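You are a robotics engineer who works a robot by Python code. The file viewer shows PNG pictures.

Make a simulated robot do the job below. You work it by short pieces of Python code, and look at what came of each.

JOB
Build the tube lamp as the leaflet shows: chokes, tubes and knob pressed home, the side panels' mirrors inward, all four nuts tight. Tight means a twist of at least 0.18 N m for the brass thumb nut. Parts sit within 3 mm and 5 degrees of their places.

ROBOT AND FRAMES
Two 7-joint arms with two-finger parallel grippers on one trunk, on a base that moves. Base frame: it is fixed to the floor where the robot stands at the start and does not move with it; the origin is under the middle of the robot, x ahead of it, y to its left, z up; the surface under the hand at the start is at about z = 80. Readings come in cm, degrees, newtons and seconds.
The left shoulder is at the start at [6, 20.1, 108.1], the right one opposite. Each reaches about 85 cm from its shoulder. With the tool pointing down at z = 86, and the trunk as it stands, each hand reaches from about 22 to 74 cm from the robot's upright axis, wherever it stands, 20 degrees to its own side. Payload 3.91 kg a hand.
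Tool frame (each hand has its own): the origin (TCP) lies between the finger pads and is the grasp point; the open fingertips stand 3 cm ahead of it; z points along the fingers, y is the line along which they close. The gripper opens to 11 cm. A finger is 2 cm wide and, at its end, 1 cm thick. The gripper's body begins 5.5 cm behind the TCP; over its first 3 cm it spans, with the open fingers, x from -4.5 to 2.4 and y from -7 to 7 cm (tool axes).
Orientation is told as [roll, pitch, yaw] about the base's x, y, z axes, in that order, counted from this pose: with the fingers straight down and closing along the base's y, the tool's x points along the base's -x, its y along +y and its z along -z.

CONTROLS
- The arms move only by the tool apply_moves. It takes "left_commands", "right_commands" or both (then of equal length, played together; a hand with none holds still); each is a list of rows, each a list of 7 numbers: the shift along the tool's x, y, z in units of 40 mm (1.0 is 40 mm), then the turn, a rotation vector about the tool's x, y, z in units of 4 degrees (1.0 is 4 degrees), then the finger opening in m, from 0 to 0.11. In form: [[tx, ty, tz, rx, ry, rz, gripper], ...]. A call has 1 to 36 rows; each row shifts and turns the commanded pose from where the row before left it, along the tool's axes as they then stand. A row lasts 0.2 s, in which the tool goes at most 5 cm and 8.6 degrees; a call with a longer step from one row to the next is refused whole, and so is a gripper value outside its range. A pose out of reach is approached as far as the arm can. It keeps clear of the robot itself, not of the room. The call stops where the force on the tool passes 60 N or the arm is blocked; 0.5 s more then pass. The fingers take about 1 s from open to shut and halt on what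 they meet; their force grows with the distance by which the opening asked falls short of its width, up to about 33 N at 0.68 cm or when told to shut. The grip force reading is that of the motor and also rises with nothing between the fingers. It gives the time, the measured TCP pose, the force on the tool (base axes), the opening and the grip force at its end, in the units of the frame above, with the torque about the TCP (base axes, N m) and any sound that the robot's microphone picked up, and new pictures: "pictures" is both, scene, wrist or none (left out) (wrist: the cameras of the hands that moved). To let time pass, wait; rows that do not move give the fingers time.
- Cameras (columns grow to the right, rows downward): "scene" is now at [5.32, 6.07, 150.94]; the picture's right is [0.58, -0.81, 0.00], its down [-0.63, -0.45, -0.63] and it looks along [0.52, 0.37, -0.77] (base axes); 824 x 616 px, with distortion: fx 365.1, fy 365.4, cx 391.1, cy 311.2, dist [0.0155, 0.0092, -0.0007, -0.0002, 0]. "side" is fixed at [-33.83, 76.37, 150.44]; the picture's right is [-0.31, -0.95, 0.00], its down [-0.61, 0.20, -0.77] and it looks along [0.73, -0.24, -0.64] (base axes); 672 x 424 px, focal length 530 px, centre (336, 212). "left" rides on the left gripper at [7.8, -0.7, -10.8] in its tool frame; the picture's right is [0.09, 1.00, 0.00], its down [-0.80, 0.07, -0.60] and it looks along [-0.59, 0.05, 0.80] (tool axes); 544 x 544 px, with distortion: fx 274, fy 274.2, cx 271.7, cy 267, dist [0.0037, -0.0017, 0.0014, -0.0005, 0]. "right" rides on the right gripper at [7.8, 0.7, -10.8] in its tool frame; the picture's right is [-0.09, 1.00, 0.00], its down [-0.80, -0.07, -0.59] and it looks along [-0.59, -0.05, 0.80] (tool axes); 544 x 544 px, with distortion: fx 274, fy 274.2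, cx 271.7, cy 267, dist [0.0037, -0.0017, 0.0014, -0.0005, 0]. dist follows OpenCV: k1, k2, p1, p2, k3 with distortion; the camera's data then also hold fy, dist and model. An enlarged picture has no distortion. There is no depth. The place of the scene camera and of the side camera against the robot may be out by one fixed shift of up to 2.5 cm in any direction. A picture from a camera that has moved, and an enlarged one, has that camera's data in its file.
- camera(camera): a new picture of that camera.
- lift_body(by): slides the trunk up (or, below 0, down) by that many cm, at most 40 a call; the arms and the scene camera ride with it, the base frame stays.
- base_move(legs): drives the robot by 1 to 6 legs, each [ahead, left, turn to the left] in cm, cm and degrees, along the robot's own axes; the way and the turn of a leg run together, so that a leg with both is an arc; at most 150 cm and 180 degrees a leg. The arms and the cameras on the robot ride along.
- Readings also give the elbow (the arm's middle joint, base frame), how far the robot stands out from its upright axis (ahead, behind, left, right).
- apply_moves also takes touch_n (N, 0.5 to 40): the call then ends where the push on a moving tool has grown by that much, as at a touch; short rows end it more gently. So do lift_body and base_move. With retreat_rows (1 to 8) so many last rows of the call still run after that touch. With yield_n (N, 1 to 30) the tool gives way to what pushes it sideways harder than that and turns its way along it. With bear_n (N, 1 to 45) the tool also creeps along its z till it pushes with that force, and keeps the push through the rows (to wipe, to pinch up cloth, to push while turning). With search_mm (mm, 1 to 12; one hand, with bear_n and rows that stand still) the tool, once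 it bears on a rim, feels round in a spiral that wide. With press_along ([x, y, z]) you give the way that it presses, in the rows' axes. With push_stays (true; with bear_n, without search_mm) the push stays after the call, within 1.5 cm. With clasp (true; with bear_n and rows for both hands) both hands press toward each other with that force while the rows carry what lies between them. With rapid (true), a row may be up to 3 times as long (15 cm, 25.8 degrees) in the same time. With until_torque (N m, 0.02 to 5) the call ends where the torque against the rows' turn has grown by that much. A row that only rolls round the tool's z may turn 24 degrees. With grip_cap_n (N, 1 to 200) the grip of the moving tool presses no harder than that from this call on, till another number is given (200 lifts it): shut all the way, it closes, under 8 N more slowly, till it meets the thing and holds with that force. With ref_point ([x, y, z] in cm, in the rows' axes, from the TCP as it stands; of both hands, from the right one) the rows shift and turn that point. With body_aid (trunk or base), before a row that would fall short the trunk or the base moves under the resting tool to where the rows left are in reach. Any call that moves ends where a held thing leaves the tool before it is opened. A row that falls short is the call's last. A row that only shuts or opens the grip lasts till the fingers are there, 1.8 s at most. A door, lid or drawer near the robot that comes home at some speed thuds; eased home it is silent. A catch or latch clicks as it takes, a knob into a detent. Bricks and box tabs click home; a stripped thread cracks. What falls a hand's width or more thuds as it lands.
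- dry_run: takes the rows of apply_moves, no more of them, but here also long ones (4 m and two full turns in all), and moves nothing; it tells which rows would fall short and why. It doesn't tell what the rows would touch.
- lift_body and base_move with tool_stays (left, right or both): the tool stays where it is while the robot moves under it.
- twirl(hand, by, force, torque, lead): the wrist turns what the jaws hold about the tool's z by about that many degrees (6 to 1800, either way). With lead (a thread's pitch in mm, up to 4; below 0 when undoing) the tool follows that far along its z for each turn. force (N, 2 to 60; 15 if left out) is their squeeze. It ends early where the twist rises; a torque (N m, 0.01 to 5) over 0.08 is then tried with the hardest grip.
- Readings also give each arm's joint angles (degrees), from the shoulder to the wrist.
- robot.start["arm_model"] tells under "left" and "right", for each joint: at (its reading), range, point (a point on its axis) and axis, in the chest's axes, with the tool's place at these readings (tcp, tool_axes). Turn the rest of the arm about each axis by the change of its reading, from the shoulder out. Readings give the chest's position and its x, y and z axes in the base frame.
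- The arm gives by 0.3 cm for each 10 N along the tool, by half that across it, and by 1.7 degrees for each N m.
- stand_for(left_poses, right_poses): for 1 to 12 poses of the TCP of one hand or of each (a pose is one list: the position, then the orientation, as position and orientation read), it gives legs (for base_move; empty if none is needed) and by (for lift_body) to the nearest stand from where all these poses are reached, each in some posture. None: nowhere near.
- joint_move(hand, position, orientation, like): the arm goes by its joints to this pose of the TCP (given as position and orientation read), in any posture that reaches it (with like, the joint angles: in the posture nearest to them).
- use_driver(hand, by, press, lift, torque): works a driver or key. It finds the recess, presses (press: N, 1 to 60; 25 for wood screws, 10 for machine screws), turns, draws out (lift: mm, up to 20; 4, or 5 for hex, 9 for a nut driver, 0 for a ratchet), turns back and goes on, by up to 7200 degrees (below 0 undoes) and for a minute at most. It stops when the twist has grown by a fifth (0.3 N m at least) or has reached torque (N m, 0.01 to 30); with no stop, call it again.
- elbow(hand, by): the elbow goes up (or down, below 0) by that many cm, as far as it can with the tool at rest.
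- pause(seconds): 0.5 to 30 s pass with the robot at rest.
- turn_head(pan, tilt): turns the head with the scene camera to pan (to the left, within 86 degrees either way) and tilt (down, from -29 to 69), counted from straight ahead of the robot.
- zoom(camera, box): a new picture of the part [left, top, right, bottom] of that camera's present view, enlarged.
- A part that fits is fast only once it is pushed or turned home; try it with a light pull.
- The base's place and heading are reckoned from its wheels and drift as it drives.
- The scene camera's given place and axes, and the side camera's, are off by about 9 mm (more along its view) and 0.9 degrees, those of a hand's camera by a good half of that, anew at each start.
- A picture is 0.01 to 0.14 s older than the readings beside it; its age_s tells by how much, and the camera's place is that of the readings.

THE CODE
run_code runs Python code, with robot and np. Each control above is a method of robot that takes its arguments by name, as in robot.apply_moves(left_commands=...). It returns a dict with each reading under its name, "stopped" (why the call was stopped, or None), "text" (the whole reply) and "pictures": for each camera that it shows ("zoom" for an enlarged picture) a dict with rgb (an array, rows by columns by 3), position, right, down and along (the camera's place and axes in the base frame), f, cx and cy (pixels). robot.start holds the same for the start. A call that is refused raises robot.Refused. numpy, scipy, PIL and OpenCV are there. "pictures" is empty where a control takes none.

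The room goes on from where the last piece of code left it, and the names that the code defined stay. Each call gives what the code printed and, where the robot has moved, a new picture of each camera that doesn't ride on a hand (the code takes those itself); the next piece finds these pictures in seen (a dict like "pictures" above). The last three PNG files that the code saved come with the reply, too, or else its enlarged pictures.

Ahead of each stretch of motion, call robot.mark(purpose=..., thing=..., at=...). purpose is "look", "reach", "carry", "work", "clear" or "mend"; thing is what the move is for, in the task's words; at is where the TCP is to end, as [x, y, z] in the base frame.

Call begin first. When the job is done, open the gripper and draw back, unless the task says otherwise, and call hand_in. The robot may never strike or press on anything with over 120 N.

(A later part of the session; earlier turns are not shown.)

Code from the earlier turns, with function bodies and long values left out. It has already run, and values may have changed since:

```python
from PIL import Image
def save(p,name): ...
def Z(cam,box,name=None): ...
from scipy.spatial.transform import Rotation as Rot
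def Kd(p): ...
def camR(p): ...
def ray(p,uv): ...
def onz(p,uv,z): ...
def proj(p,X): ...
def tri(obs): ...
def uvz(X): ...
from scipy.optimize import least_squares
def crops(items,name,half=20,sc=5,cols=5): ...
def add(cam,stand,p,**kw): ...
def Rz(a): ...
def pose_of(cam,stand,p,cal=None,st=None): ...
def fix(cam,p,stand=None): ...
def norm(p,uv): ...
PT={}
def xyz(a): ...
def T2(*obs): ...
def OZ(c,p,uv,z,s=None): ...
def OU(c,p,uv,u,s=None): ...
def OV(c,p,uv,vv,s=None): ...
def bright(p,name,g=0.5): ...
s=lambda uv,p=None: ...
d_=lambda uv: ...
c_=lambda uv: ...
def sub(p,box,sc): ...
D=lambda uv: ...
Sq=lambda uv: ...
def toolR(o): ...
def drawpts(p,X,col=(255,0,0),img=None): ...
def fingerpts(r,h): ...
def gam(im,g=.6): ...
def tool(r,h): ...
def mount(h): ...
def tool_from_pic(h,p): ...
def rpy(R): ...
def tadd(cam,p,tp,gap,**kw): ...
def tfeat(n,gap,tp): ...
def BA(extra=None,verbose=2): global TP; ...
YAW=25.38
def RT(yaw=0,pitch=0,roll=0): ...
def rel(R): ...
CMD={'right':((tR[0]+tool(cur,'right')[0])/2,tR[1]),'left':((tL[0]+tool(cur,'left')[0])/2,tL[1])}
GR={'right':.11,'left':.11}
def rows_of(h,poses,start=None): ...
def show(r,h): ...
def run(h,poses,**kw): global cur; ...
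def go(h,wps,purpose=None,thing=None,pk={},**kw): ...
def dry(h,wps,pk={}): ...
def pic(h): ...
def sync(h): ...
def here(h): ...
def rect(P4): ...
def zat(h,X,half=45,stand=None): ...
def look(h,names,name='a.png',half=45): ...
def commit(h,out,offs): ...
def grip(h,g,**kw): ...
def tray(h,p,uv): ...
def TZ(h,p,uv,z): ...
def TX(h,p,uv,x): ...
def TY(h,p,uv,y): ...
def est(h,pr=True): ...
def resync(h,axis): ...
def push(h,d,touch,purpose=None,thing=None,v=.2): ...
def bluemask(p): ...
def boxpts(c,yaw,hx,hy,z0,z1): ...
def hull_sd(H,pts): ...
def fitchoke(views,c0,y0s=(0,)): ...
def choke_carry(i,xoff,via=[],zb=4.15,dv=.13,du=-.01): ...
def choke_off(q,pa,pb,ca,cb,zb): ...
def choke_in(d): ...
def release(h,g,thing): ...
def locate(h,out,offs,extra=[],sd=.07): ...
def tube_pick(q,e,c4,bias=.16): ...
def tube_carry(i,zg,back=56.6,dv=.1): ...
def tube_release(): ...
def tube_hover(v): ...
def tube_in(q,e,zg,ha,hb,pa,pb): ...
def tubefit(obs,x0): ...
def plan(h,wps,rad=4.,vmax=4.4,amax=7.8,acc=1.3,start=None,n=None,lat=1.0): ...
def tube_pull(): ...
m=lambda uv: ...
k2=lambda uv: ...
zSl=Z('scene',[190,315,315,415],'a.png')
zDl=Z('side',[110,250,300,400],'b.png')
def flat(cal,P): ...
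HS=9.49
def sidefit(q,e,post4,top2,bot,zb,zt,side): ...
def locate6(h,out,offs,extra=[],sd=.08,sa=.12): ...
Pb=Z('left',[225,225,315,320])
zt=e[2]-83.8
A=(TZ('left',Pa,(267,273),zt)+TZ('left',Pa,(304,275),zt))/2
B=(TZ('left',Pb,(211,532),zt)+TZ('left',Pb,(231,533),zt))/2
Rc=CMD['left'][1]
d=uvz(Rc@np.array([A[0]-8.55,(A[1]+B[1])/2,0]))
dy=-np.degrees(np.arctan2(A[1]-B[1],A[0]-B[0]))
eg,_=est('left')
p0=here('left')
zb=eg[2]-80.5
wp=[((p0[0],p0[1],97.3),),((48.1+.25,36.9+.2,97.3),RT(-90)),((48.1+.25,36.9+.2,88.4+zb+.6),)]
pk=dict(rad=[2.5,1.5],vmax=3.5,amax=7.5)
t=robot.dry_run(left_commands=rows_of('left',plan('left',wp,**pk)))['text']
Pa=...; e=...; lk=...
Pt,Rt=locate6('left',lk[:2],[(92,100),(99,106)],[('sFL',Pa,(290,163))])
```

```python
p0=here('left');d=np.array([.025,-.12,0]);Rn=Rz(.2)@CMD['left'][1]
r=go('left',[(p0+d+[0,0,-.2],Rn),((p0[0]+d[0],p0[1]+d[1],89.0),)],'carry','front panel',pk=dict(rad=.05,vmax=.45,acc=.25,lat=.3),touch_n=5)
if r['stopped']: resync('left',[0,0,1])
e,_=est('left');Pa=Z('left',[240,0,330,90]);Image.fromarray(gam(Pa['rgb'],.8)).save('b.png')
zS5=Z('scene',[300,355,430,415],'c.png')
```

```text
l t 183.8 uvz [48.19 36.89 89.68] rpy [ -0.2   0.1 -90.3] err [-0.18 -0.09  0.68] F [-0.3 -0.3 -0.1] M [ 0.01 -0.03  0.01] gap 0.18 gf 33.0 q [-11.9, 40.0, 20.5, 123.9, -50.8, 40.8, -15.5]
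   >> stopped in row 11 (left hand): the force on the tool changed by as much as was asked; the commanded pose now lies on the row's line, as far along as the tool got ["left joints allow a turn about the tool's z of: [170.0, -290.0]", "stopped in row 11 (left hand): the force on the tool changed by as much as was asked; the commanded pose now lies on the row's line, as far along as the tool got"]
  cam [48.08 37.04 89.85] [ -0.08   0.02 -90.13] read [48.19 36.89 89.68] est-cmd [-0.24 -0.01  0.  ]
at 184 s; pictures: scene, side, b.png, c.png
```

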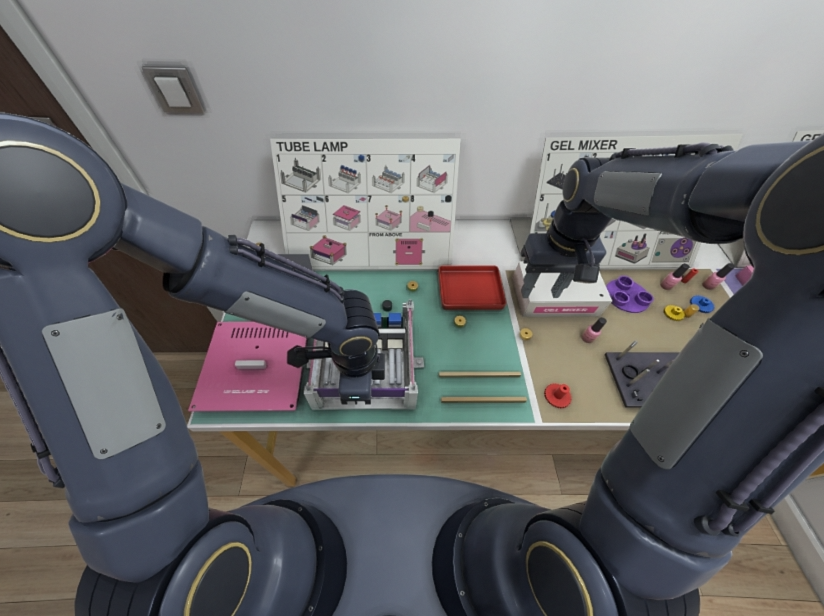

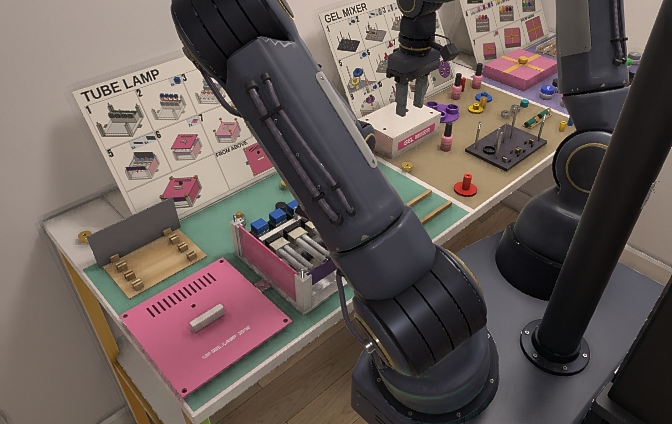

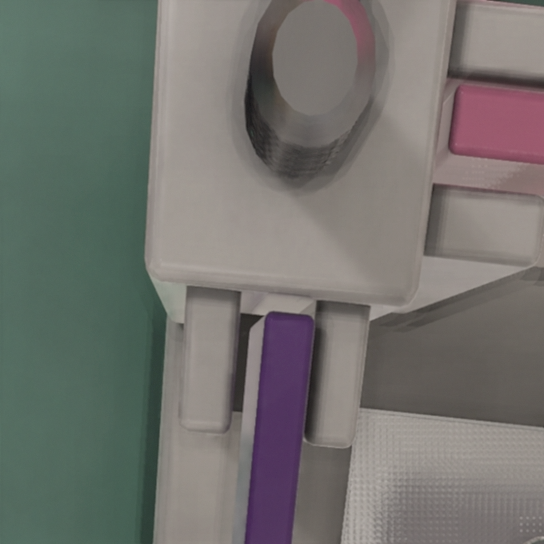

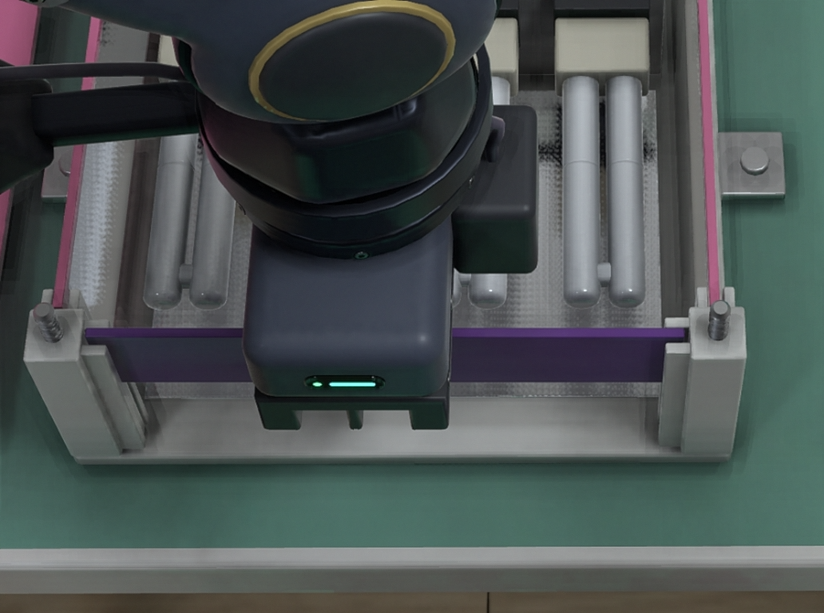

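```python
p0=here('left');GR['left']=.009
wp=[((p0[0],p0[1],92),),((p0[0],p0[1],96),),((82.1,59.6,96),RT(-90),.022),((82.1,59.6,92),)];pk=dict(rad=[.1,2,2])
t=robot.dry_run(left_commands=rows_of('left',plan('left',wp+[((82.1,59.6,88.7),),((82.1,59.6,101.2),)],rad=.1)[:36]))['text'];print(t)
t2=robot.dry_run(left_commands=rows_of('left',[(xyz((82.1,59.6,z)),RT(-90),.02) for z in (96,88.7,101.2)]))['text'];print(t2)
if 'every row' in t2:
    r=release('left',.009,'front panel')
    r=go('left',wp,'reach','back panel',pk=pk)
    e,_=est('left');save(pic('left'),'a.png');Pa=Z('left',[240,10,330,100]);Image.fromarray(gam(Pa['rgb'],.7)).save('b.png')
```

```text
every row is in reach
every row is in reach
l t 184.3 uvz [48.19 36.85 89.73] rpy [ -0.2   0.1 -90.3] err [-0.19 -0.13 -0.03] F [ 0.2 -1.   0.9] M [-0.03 -0.03  0.03] gap 0.97 gf 0.0 q [-11.9, 40.0, 20.6, 123.9, -50.6, 41.0, -15.6]
   >> None ['left_mean force: [0.12, 0.16, 0.28]', 'right_mean force: [-0.22, 0.19, -0.11]', "left joints allow a turn about the tool's z of: [170.0, -290.0]"]
l t 189.0 uvz [81.82 59.6  92.05] rpy [ -0.1   0.1 -90.3] err [-0.28  0.    0.05] F [ 0.4 -0.2  0.2] M [ 0.02 -0.01  0.01] gap 2.16 gf 0.0 q [11.8, 65.1, 20.0, 40.7, -39.2, 77.7, -84.1]
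   >> None ["left joints allow a turn about the tool's z of: [90.0, -270.0]"]
  cam [81.79 59.51 92.  ] [ -0.14   0.15 -90.09] read [81.82 59.6  92.05] est-cmd [-0.29 -0.05  0.02]
at 189 s; pictures: scene, side, a.png, b.png
```

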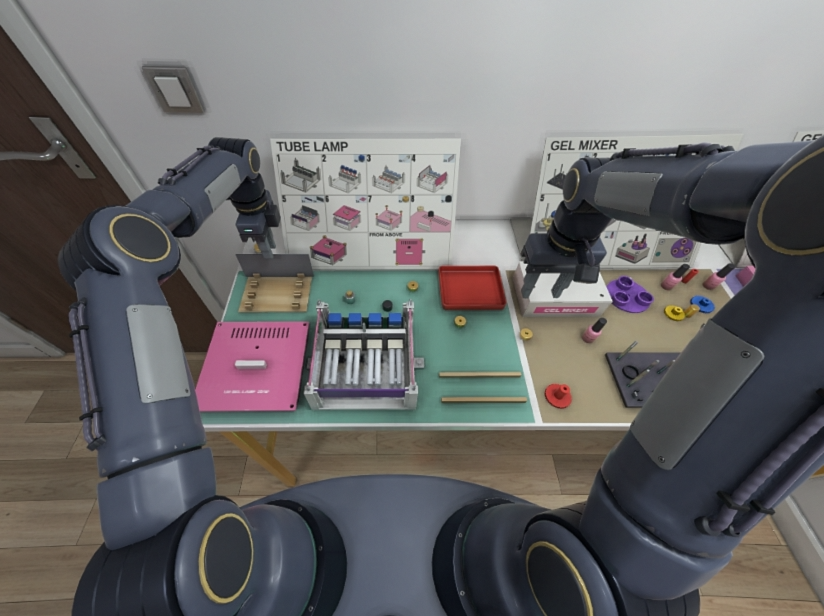

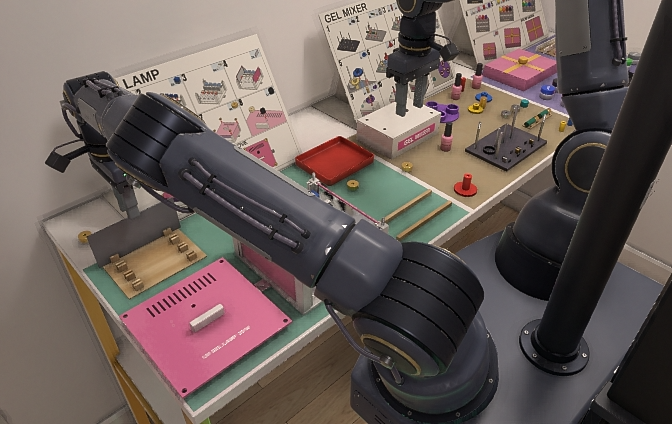

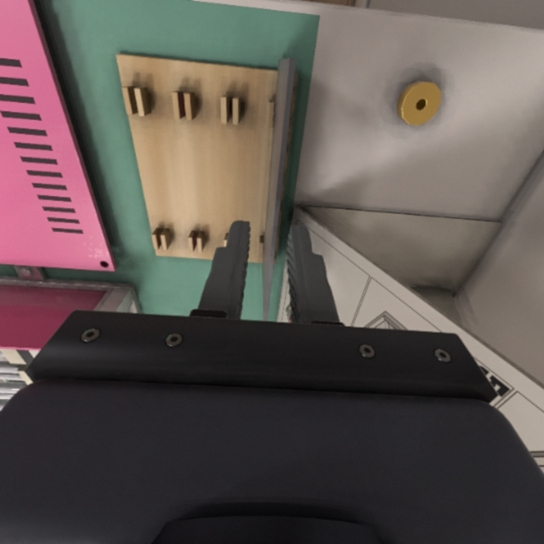

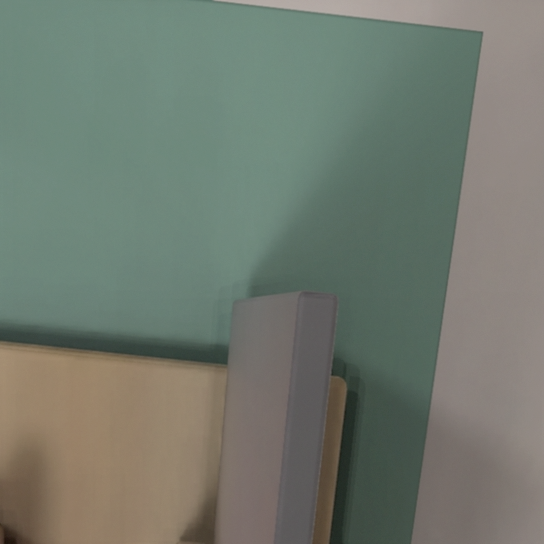

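```python
T=[TZ('left',Pa,uv,e[2]-87.88) for uv in [(299,291),(339,294)]];Bt=TZ('left',Pa,(232,303),e[2]-80.5);print(T,Bt)
dv=(T[0][0]+T[1][0])/2-8.55;du=Bt[1]+.155+.07;print(du,dv)
p0=here('left');d=np.array([du,dv,0])
r=go('left',[(p0+d+[0,0,-1],),(p0+d+[0,0,88.95-e[2]],)],'reach','back panel',pk=dict(rad=.5))
r=grip('left',0.)
eg,_=est('left')
p0=here('left');zb=eg[2]-80.5
wp=[((p0[0],p0[1],101.2),),((67.07+.25,36.9+.15,101.2),RT(-89.8)),((67.07+.25,36.9+.15,88.4+zb+.6),)];pk=dict(rad=[1.8,1.5],vmax=3.5,amax=7.5)
r=go('left',wp,'carry','back panel',pk=pk)
e,_=est('left');save(pic('left'),'a.png');Pa=Z('left',[240,0,330,90]);Image.fromarray(gam(Pa['rgb'],.8)).save('b.png')
lk=look('left',['shaft','sFR','sFL','motor','knob','nut1','tabL'],'c.png')
```

```text
[array([8.51, 0.2 , 4.14]), array([8.51, 0.49, 4.14])] [ 8.47 -0.16 11.52]
0.0644742396700094 -0.039740711401890394
l t 190.0 uvz [82.01 59.46 88.83] rpy [ -0.2  -0.  -90.2] err [-0.15 -0.1  -0.1 ] F [-0.2  0.2  0.9] M [ 0.01  0.   -0.02] gap 2.16 gf 0.1 q [13.2, 68.4, 21.8, 40.4, -41.8, 75.3, -83.4]
   >> None ["left joints allow a turn about the tool's z of: [90.0, -270.0]"]
l t 191.0 uvz [82.04 59.51 88.94] rpy [ -0.3   0.  -90.2] err [-0.12 -0.05  0.01] F [-3.3 -0.6  0.2] M [-0.    0.18  0.06] gap 0.16 gf 32.9 q [13.2, 68.3, 21.7, 40.4, -41.8, 75.5, -83.4]
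   >> None ['left_mean force: [-0.66, -0.51, 0.17]', 'right_mean force: [0.16, -0.01, 0.08]', "left joints allow a turn about the tool's z of: [90.0, -270.0]"]
  cam [81.9  59.52 88.91] [ -0.28  -0.07 -90.11] read [82.04 59.51 88.94] est-cmd [-0.19 -0.04 -0.  ]
l t 195.0 uvz [67.15 36.8  97.47] rpy [  0.    0.  -90.3] err [-0.17 -0.25  0.05] F [-0.   0.2 -0.4] M [0.03 0.03 0.02] gap 0.15 gf 32.6 q [-6.8, 48.0, 23.2, 82.3, -39.0, 67.0, -45.7]
   >> None ["left joints allow a turn about the tool's z of: [140.0, -280.0]"]
  cam [66.96 36.88 97.47] [  0.03   0.15 -90.15] read [67.15 36.8  97.47] est-cmd [-0.26 -0.21  0.05]
at 195 s; pictures: scene, side, a.png, b.png, c.png
```

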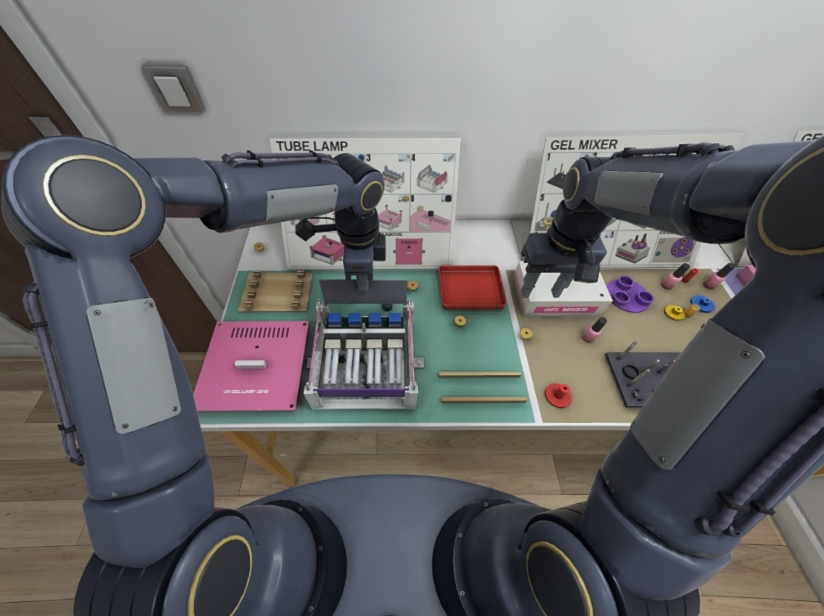

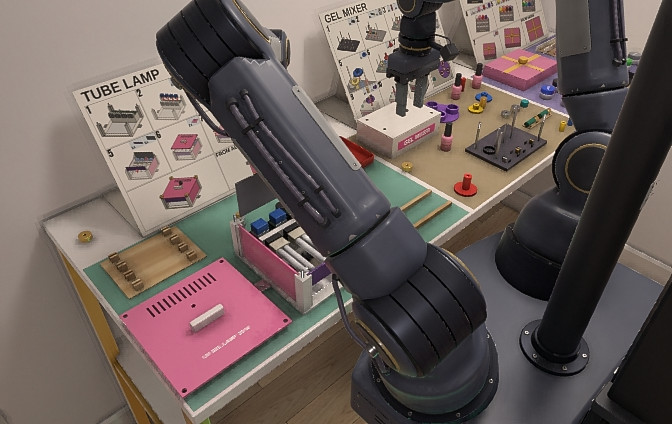

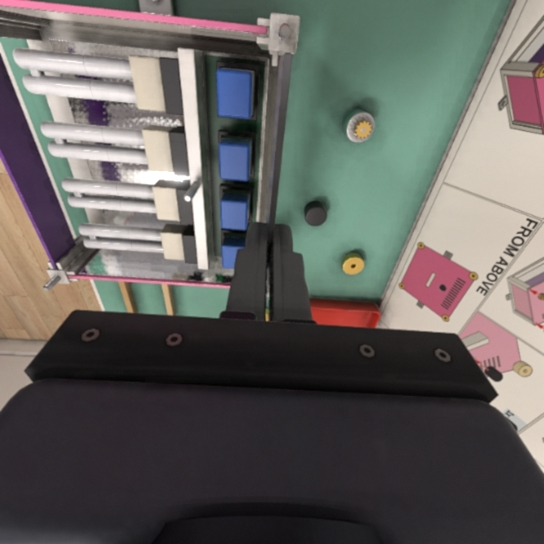

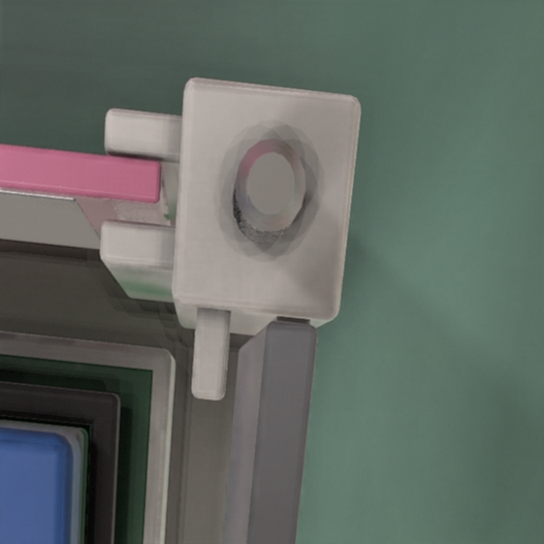

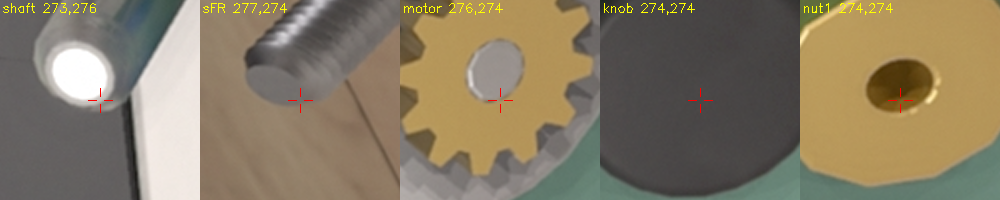

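```python
Pt,Rt=locate6('left',lk,[(80,75),(75,86),(95,70),None,(100,85)],[('sBL',Pa,(269,184))])
A,B=[Rt.T@(PT[n]-Pt) for n in ('sBL','sBR')];print(A,B)
T=[TZ('left',Pa,uv,eg[2]-87.88) for uv in [(268,321),(317,325)]];Bt=TZ('left',Pa,(240,350),zb);print(T,Bt)
dx=(A[0]+B[0])/2-(Bt[0]-8.55);dyy=(A[1]+B[1])/2-(Bt[1]+.15);dyaw=-np.degrees(np.arctan2(A[1]-B[1],A[0]-B[0]))
d=uvz(CMD['left'][1]@np.array([dx,dyy,0]));print(d,dyaw)
p0=here('left');Rn=Rz(dyaw)@CMD['left'][1]
r=go('left',[(p0+d+[0,0,-.2],Rn),((p0[0]+d[0],p0[1]+d[1],88.6),)],'carry','back panel',pk=dict(rad=.05,vmax=.5,acc=.25,lat=.3),touch_n=7)
if r['stopped']: resync('left',[0,0,1])
e,_=est('left');Pa=Z('left',[240,0,330,90]);Image.fromarray(gam(Pa['rgb'],.8)).save('b.png')
zS5=Z('scene',[305,285,425,345],'c.png')
```

```text
true [67.08 36.72 97.42] [ -0.02   0.08 -90.25] res [-1.3 -0.   1.   0.3 -0.4 -0.2 -1.1  0.5  1.4 -0.2]
[ 9.65 -0.02  7.27] [-9.31  0.01  7.22]
[array([ 8.57, -0.15,  1.04]), array([8.58, 0.14, 1.04])] [ 8.55 -0.14  8.42]
[-0.01  0.17  0.  ] 0.11201633914950034
l t 199.4 uvz [66.91 36.99 89.32] rpy [  0.    0.2 -89.6] err [-0.4  -0.23  0.72] F [-0.4  0.8 -0.1] M [-0.02 -0.    0.02] gap 0.15 gf 33.3 q [-4.9, 55.5, 20.3, 85.1, -44.1, 57.2, -42.2]
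   >> stopped in row 20 (left hand): the force on the tool changed by as much as was asked; the commanded pose now lies on the row's line, as far along as the tool got ["left joints allow a turn about the tool's z of: [140.0, -280.0]", "stopped in row 20 (left hand): the force on the tool changed by as much as was asked; the commanded pose now lies on the row's line, as far along as the tool got"]
  cam [66.91 36.84 89.49] [ -0.06   0.01 -89.66] read [66.91 36.99 89.32] est-cmd [-0.4  -0.31  0.  ]
at 199 s; pictures: scene, side, b.png, c.png
```

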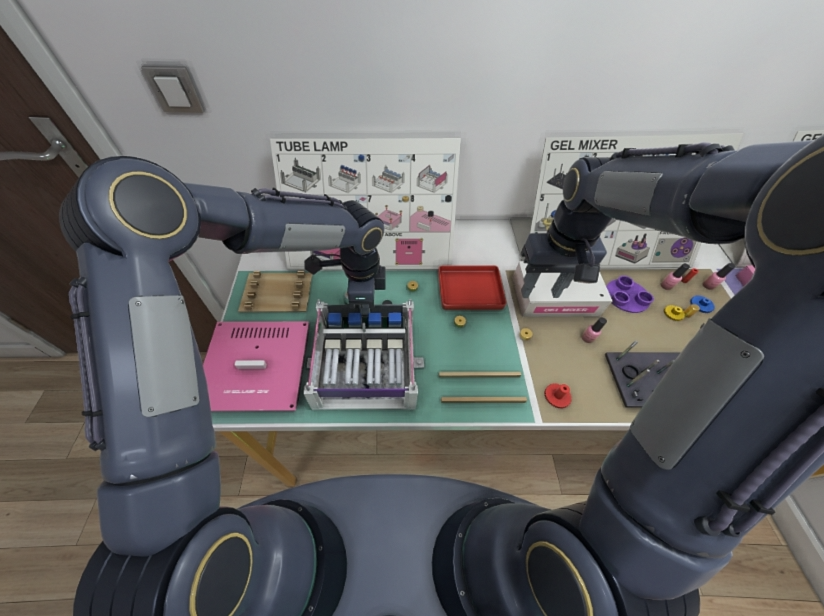

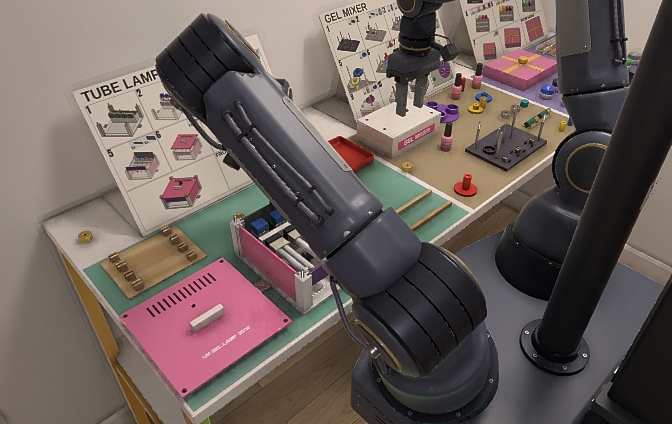

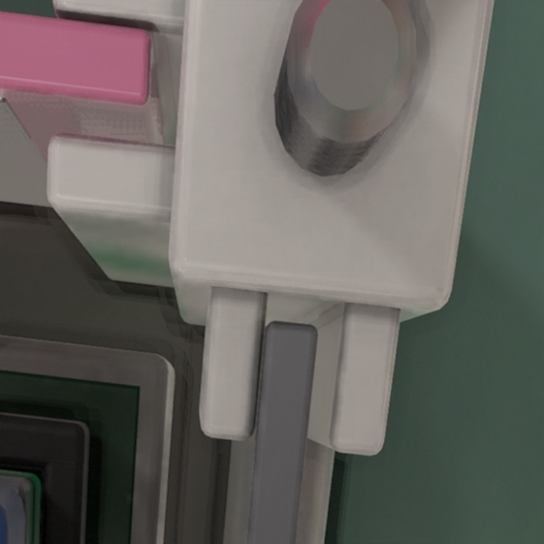

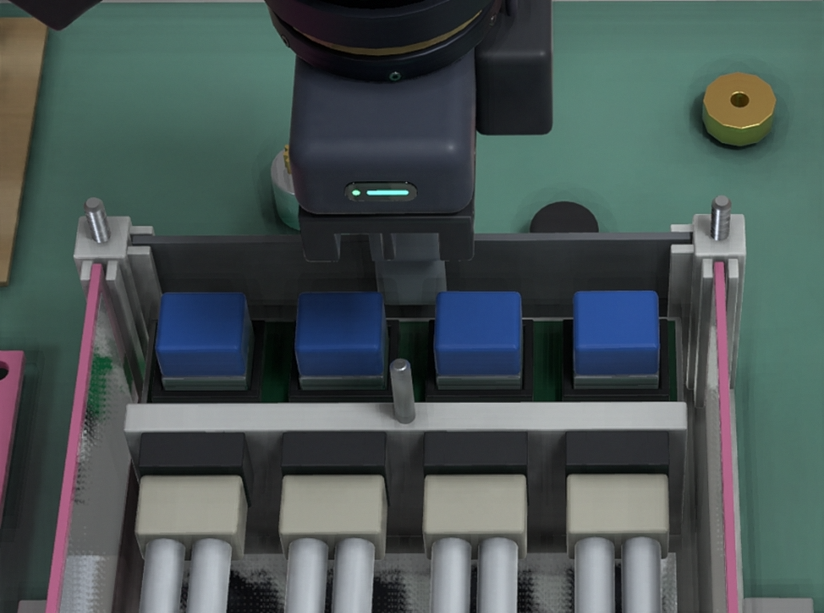

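```python
for a,b in [((305,306),(299,215)),((487,306),(390,160)),((311,279),(292,206)),((484,279),(381,152)),((319,331),(305,234))]: print(T2(('scene',1,zSl,a),('side',1,zDl,b)))
p0=here('left');robot.mark(purpose='clear',thing='back panel',at=[round(float(x),1) for x in xyz(p0)])
r=run('left',[(xyz(p0+[.13,0,0]),CMD['left'][1],.008)]*3)
p0=here('left')
wp=[((p0[0],p0[1],92),),((p0[0],p0[1],96),),((57.06+.3,60.37+.2,96),RT(-89.85),.028),((57.06+.3,60.37+.2,88.5),)];pk=dict(rad=[.1,2,3])
r=go('left',wp,'reach','lid',pk=pk)
e,_=est('left');save(pic('left'),'a.png');Pa=Z('left',[200,90,340,270],'b.png')
lk=look('left',['lidC','lidBL','lidFL','lidBR','lidFR'],'c.png')
```

```text
(array([55.71, 63.28, 83.35]), [0.09, 0.09])
(array([55.69, 57.22, 83.28]), [0.06, 0.06])
(array([56.61, 63.26, 83.39]), [0.01, 0.01])
(array([56.47, 57.37, 83.53]), [0.03, 0.03])
(array([55.53, 63.3 , 81.83]), [0.09, 0.09])
l t 200.1 uvz [67.19 37.04 89.28] rpy [ -0.1   0.2 -89.6] err [-0.25 -0.19 -0.12] F [0.2 0.5 0.7] M [-0.01  0.   -0.01] gap 0.77 gf 0.1 q [-5.0, 55.7, 20.3, 84.8, -44.1, 57.3, -42.3]
   >> None ['left_mean force: [-0.24, 0.16, 0.09]', 'right_mean force: [-0.41, 0.13, 0.02]', "left joints allow a turn about the tool's z of: [140.0, -280.0]"]
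l t 203.8 uvz [57.15 60.66 88.35] rpy [ -0.1   0.2 -89.6] err [-0.21  0.09 -0.15] F [0.3 0.7 0. ] M [0.02 0.02 0.02] gap 2.77 gf 0.1 q [25.6, 32.8, 17.0, 111.4, -45.6, 42.4, -65.4]
   >> None ["left joints allow a turn about the tool's z of: [120.0, -330.0]"]
  cam [57.1  60.46 88.47] [ -0.1    0.05 -89.62] read [57.15 60.66 88.35] est-cmd [-0.23 -0.01 -0.09]
at 204 s; pictures: scene, side, a.png, b.png, c.png
```

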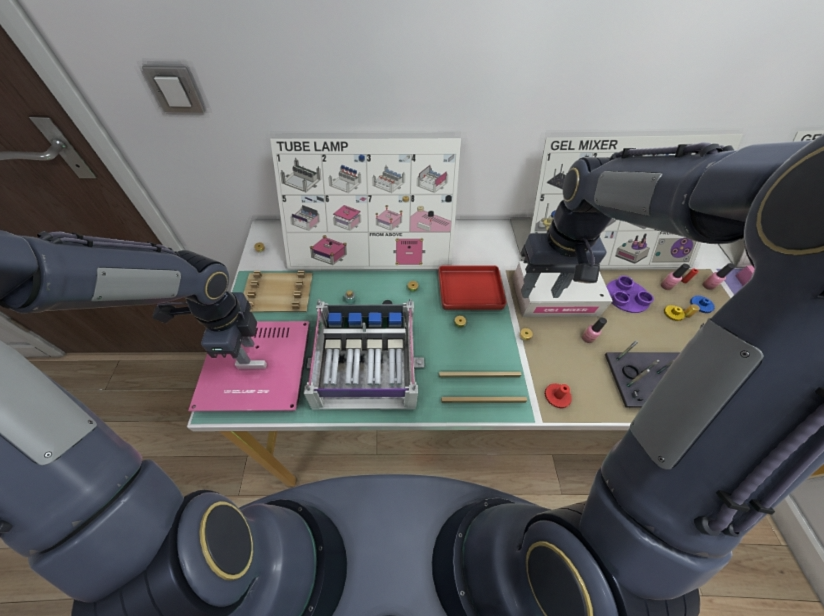

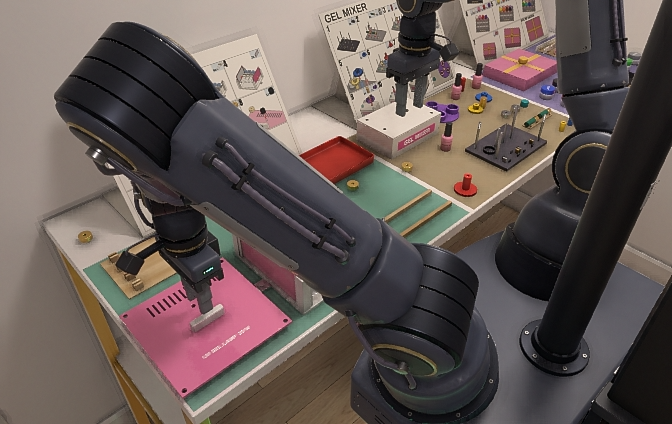

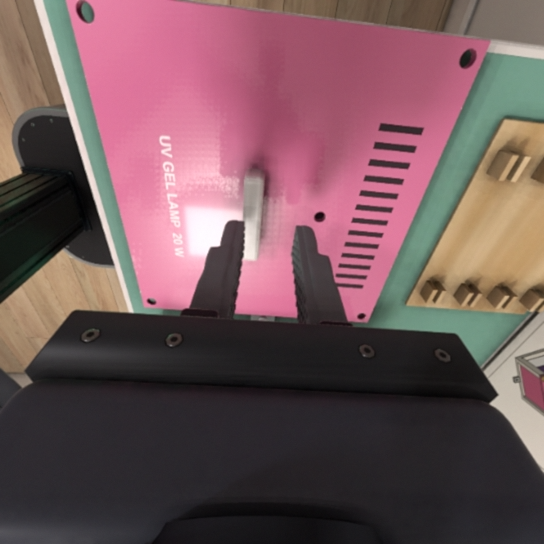

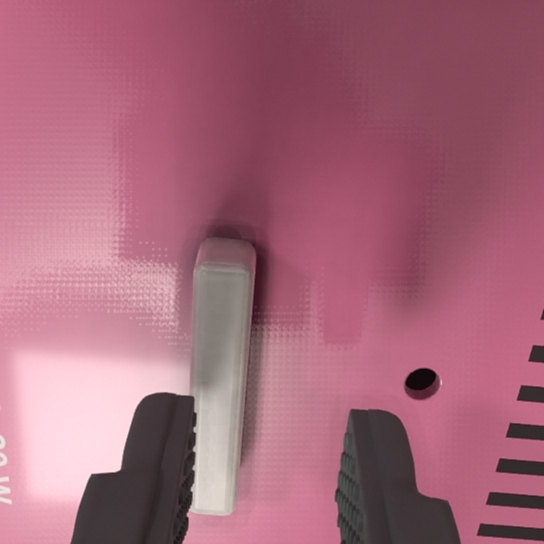

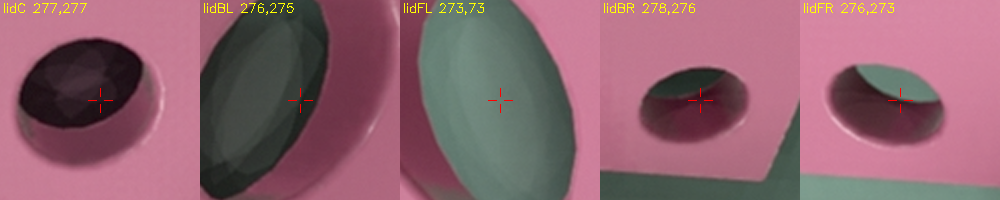

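```python
Pt,Rt=locate6('left',lk,[(90,103),None,None,(94,105),(85,104)])
hc=rect([TZ('left',Pa,uv,Pt[2]-83.4) for uv in [(195,264),(251,269),(234,516),(188,512)]]);print(hc, uvz(Pt+Rt@hc[0]))
hw=uvz(Pt+Rt@hc[0]);d=np.array([hw[0]-uvz(Pt)[0],60.37-uvz(Pt)[1],0]);print(d)
p0=here('left')
r=go('left',[(p0+d+[0,0,-1.2],Rz(-90-rel(Rt)[2])@CMD['left'][1]),(p0+d+[0,0,85.0-Pt[2]],)],'reach','lid',pk=dict(rad=.5))
r=grip('left',0.)
eg,_=est('left');save(pic('left'),'a.png')
lk=look('left',['lidC','lidBL','lidFL','lidBR','lidFR'],'c.png')
```

```text
true [57.17 60.46 88.4 ] [ -0.08   0.01 -89.6 ] res [ 0.1  0.2 -0.5  0.   0.6  0.2]
(array([-0.16, -1.12,  5.  ]), np.float64(1.09), np.float64(90.4), np.float64(5.88), np.float64(179.9)) [56.04 60.3  83.4 ]
[-1.13 -0.09  0.  ]
l t 205.1 uvz [56.03 60.41 84.92] rpy [ -0.1   0.  -90.2] err [-0.2  -0.07 -0.18] F [ 0.2  0.6 -0.8] M [-0.02 -0.    0.  ] gap 2.77 gf 0.0 q [24.8, 36.5, 13.4, 113.6, -50.6, 36.5, -61.6]
   >> None ["left joints allow a turn about the tool's z of: [120.0, -330.0]"]
l t 205.8 uvz [56.01 60.44 84.94] rpy [ -0.1   0.  -90.2] err [-0.22 -0.04 -0.16] F [-0.8  0.3  0.2] M [-0.04 -0.1  -0.02] gap 1.15 gf 33.4 q [24.9, 36.5, 13.4, 113.7, -50.6, 36.6, -61.7]
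   >> None ['left_mean force: [0.07, -0.18, -0.12]', 'right_mean force: [-0.15, -0.29, 0.18]', "left joints allow a turn about the tool's z of: [120.0, -330.0]"]
  cam [55.95 60.42 85.  ] [ -0.12   0.21 -90.19] read [56.01 60.44 84.94] est-cmd [-0.25 -0.05 -0.13]
at 206 s; pictures: scene, side, a.png, c.png
```

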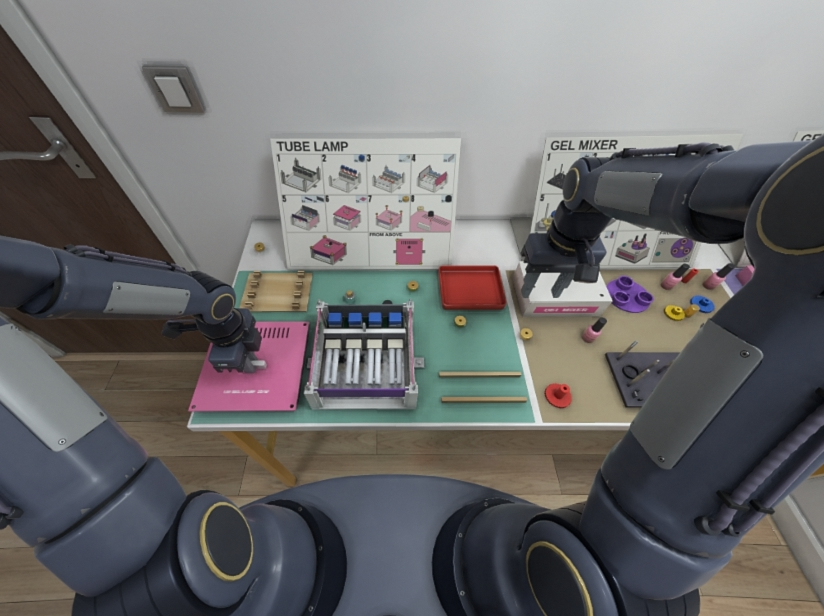

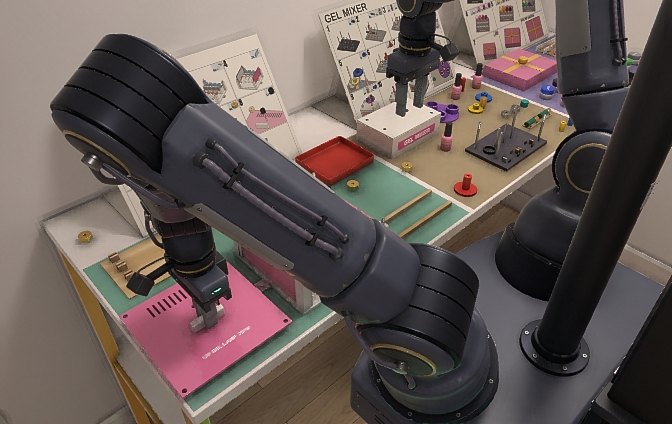

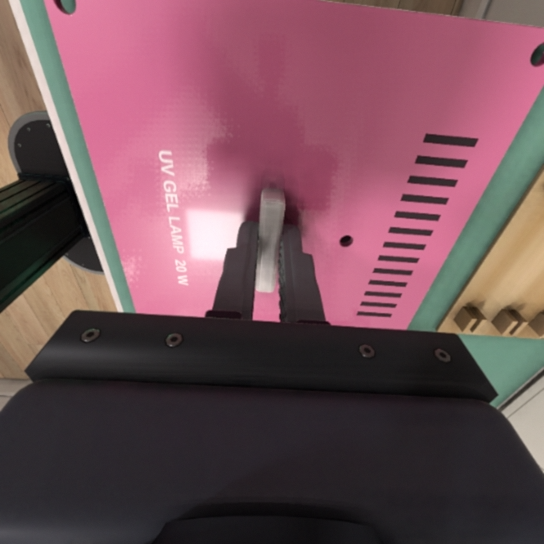

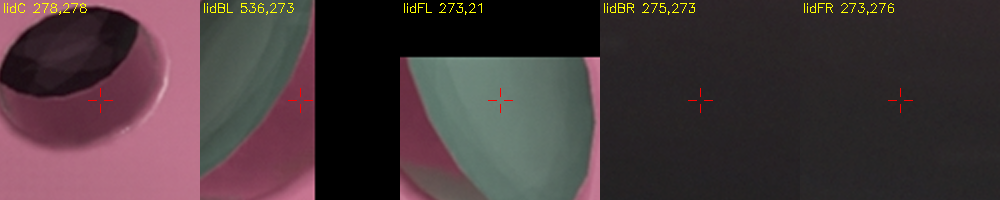

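```python
p0=here('left')
wp=[((p0[0],p0[1],97.5),),((56.79,37.16,97.5),RT(-89.8)),((56.79,37.16,94.6),)];pk=dict(rad=[2.5,1.5],vmax=3.,acc=.9,lat=.8)
r=go('left',wp,'carry','lid',pk=pk)
e,_=est('left');save(pic('left'),'a.png')
zS5=Z('scene',[290,280,440,410],'b.png');zD6=Z('side',[200,170,370,320],'c.png')
```

```text
l t 210.0 uvz [56.49 36.86 94.52] rpy [  0.2   0.3 -89.7] err [-0.3  -0.3  -0.08] F [-1.   0.6 -1.9] M [0.02 0.08 0.  ] gap 1.15 gf 32.5 q [-6.6, 39.9, 24.6, 107.2, -42.9, 54.3, -31.3]
   >> None ["left joints allow a turn about the tool's z of: [160.0, -290.0]"]
  cam [56.54 37.   94.52] [  0.25   0.13 -89.71] read [56.49 36.86 94.52] est-cmd [-0.27 -0.23 -0.08]
at 210 s; pictures: scene, side, a.png, b.png, c.png
```

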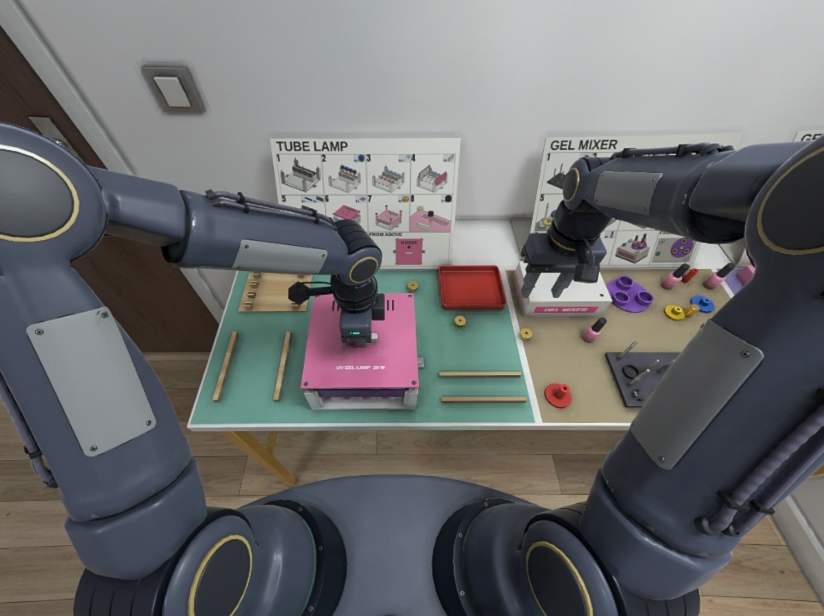

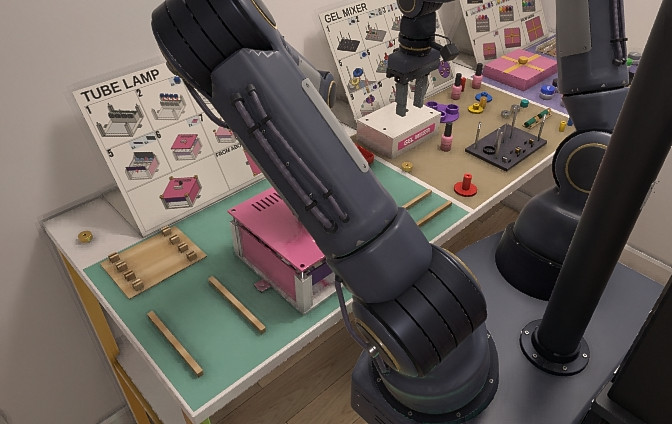

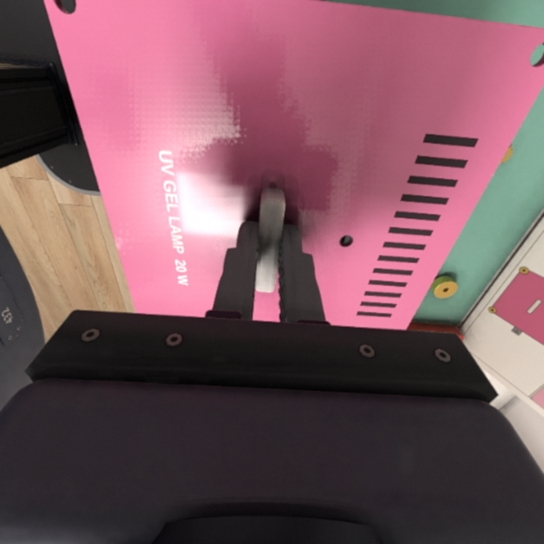

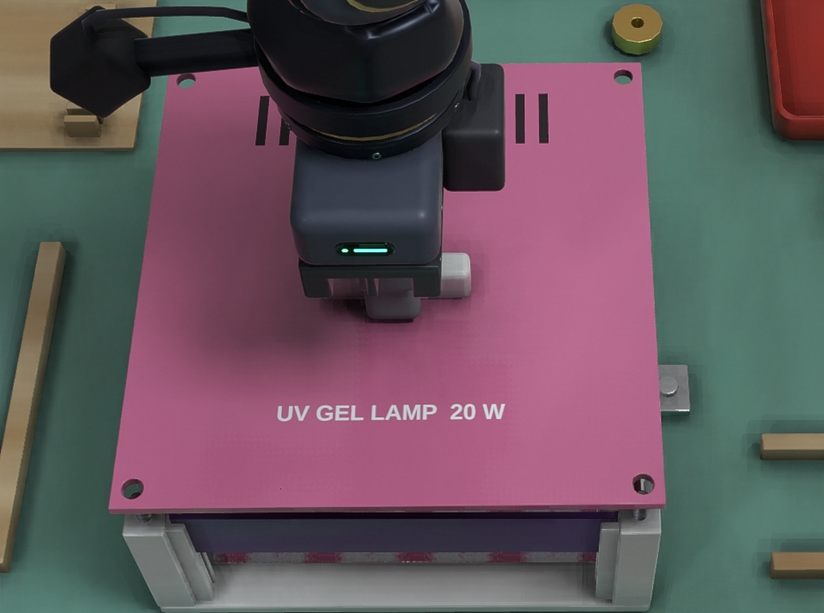

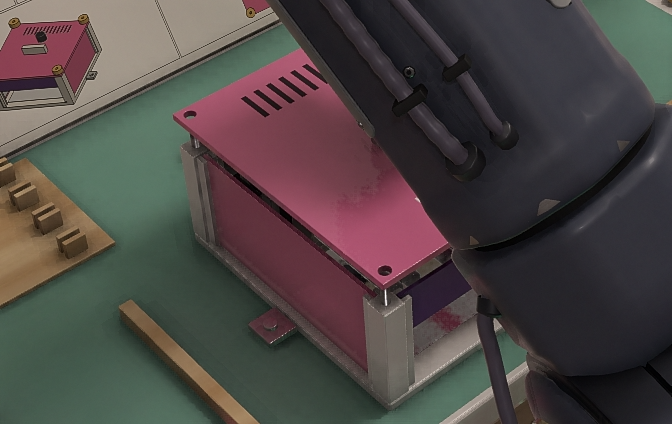

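```python
it=[('BL',zS5,(186,80)),('BR',zS5,(623,76)),('FL',zS5,(132,488)),('FR',zS5,(643,484)),('nut1',zS5,(637,22)),('tabR',zS5,(668,385)),('BL',zD6,(190,113)),('FL',zD6,(384,270)),('tabL',zD6,(270,324))]
crops(it,'a.png')
for n in('nut1','tabR'): print(proj(fix('scene',zS5),PT[n]))
print(proj(fix('side',zD6),PT['tabL']))
```

```text
[[636.95  21.4 ]]
[[666.96 383.41]]
[[270.34 322.48]]
at 210 s; pictures: a.png
```

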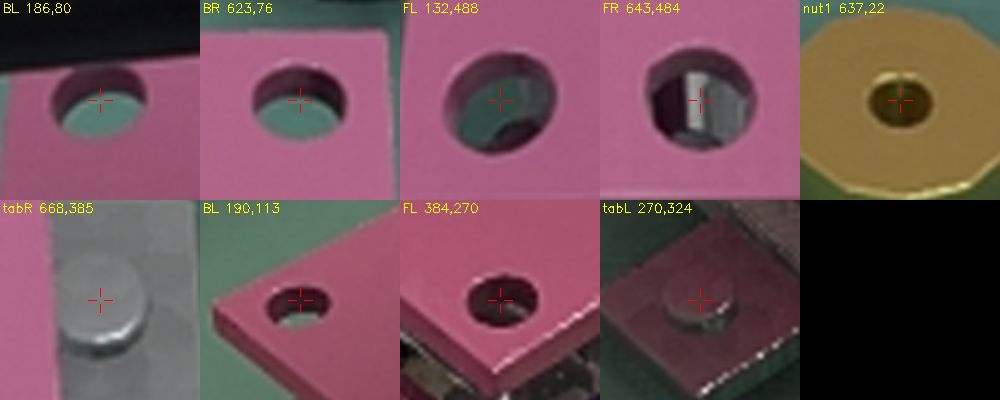

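```python
HM=dict(BL=(HS,HS,0),BR=(HS,-HS,0),FL=(-HS,HS,0),FR=(-HS,-HS,0))
def lidfit(obs,x0):
    ob=[(np.array(HM[n]),fix(c,p),np.array(uv,float)) for n,c,p,uv in obs]
    def res(x):
        Q=Rz(YAW)@Rot.from_euler('xyz',x[3:],degrees=True).as_matrix()
        return np.r_[np.concatenate([(proj(q,xyz(x[:3])+Q@m)[0]-uv)/.5 for m,q,uv in ob]),(x[2]-x0[2])/.08,(x[3:5]-x0[3:5])/.3]
    so=least_squares(res,x0);print('lid',so.x,so.fun.round(1));Q=Rot.from_euler('xyz',so.x[3:],degrees=True).as_matrix()
    for n,m in HM.items(): print(n,so.x[:3]+Q@np.array(m)-uvz(PT['s'+n]))
    return so.x
o1=np.array([.3,.85]);o2=np.array([-.3,.5])
x=lidfit([('BL','scene',zS5,(185.8,80.2)-o1),('BR','scene',zS5,(623,76.4)-o1),('FL','scene',zS5,(132,488.6)-o1),('FR','scene',zS5,(643.3,483.8)-o1),('BL','side',zD6,(189.7,113.9)-o2),('FL','side',zD6,(384.5,270.1)-o2)],np.array([57.6,36.9,91.29,0,0,0]))
```

```text
lid [57.57 36.94 91.2   0.11 -0.15  0.43] [-0.2 -0.9  0.6 -0.2 -0.8 -0.3  0.  -0.2  0.5  1.2  1.1  0.2 -1.1  0.4 -0.5]
BL [-0.1   0.12  1.08]
BR [0.09 0.11 1.02]
FL [-0.09 -0.02  1.01]
FR [ 0.04 -0.02  0.98]
at 210 s; pictures: none, as the robot has not moved
```

```python
p0=here('left');d=np.array([.02,-.03,0]);Rn=Rz(-.48)@CMD['left'][1]
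r=go('left',[(p0+d+[0,0,-.25],Rn),((p0[0]+d[0],p0[1]+d[1],91.5),)],'carry','lid',pk=dict(rad=.05,vmax=.3,acc=.2,lat=.3),touch_n=7)
if r['stopped']: resync('left',[0,0,1])
e,_=est('left')
zS5=Z('scene',[290,280,440,410],'b.png');zD6=Z('side',[200,170,370,320],'c.png')
```

```text
l t 212.6 uvz [56.64 36.97 92.38] rpy [  0.    0.1 -90.3] err [-0.17 -0.16  0.88] F [ 0.3 -0.  -1.3] M [-0.01 -0.02  0.03] gap 1.15 gf 33.0 q [-6.7, 42.5, 23.0, 107.8, -45.0, 51.4, -30.4]
   >> stopped in row 11 (left hand): the force on the tool changed by as much as was asked; the commanded pose now lies on the row's line, as far along as the tool got ["left joints allow a turn about the tool's z of: [160.0, -290.0]", "stopped in row 11 (left hand): the force on the tool changed by as much as was asked; the commanded pose now lies on the row's line, as far along as the tool got"]
  cam [56.45 37.02 92.34] [  0.07   0.09 -90.18] read [56.64 36.97 92.38] est-cmd [-0.26 -0.13  0.  ]
at 213 s; pictures: scene, side, b.png, c.png
```

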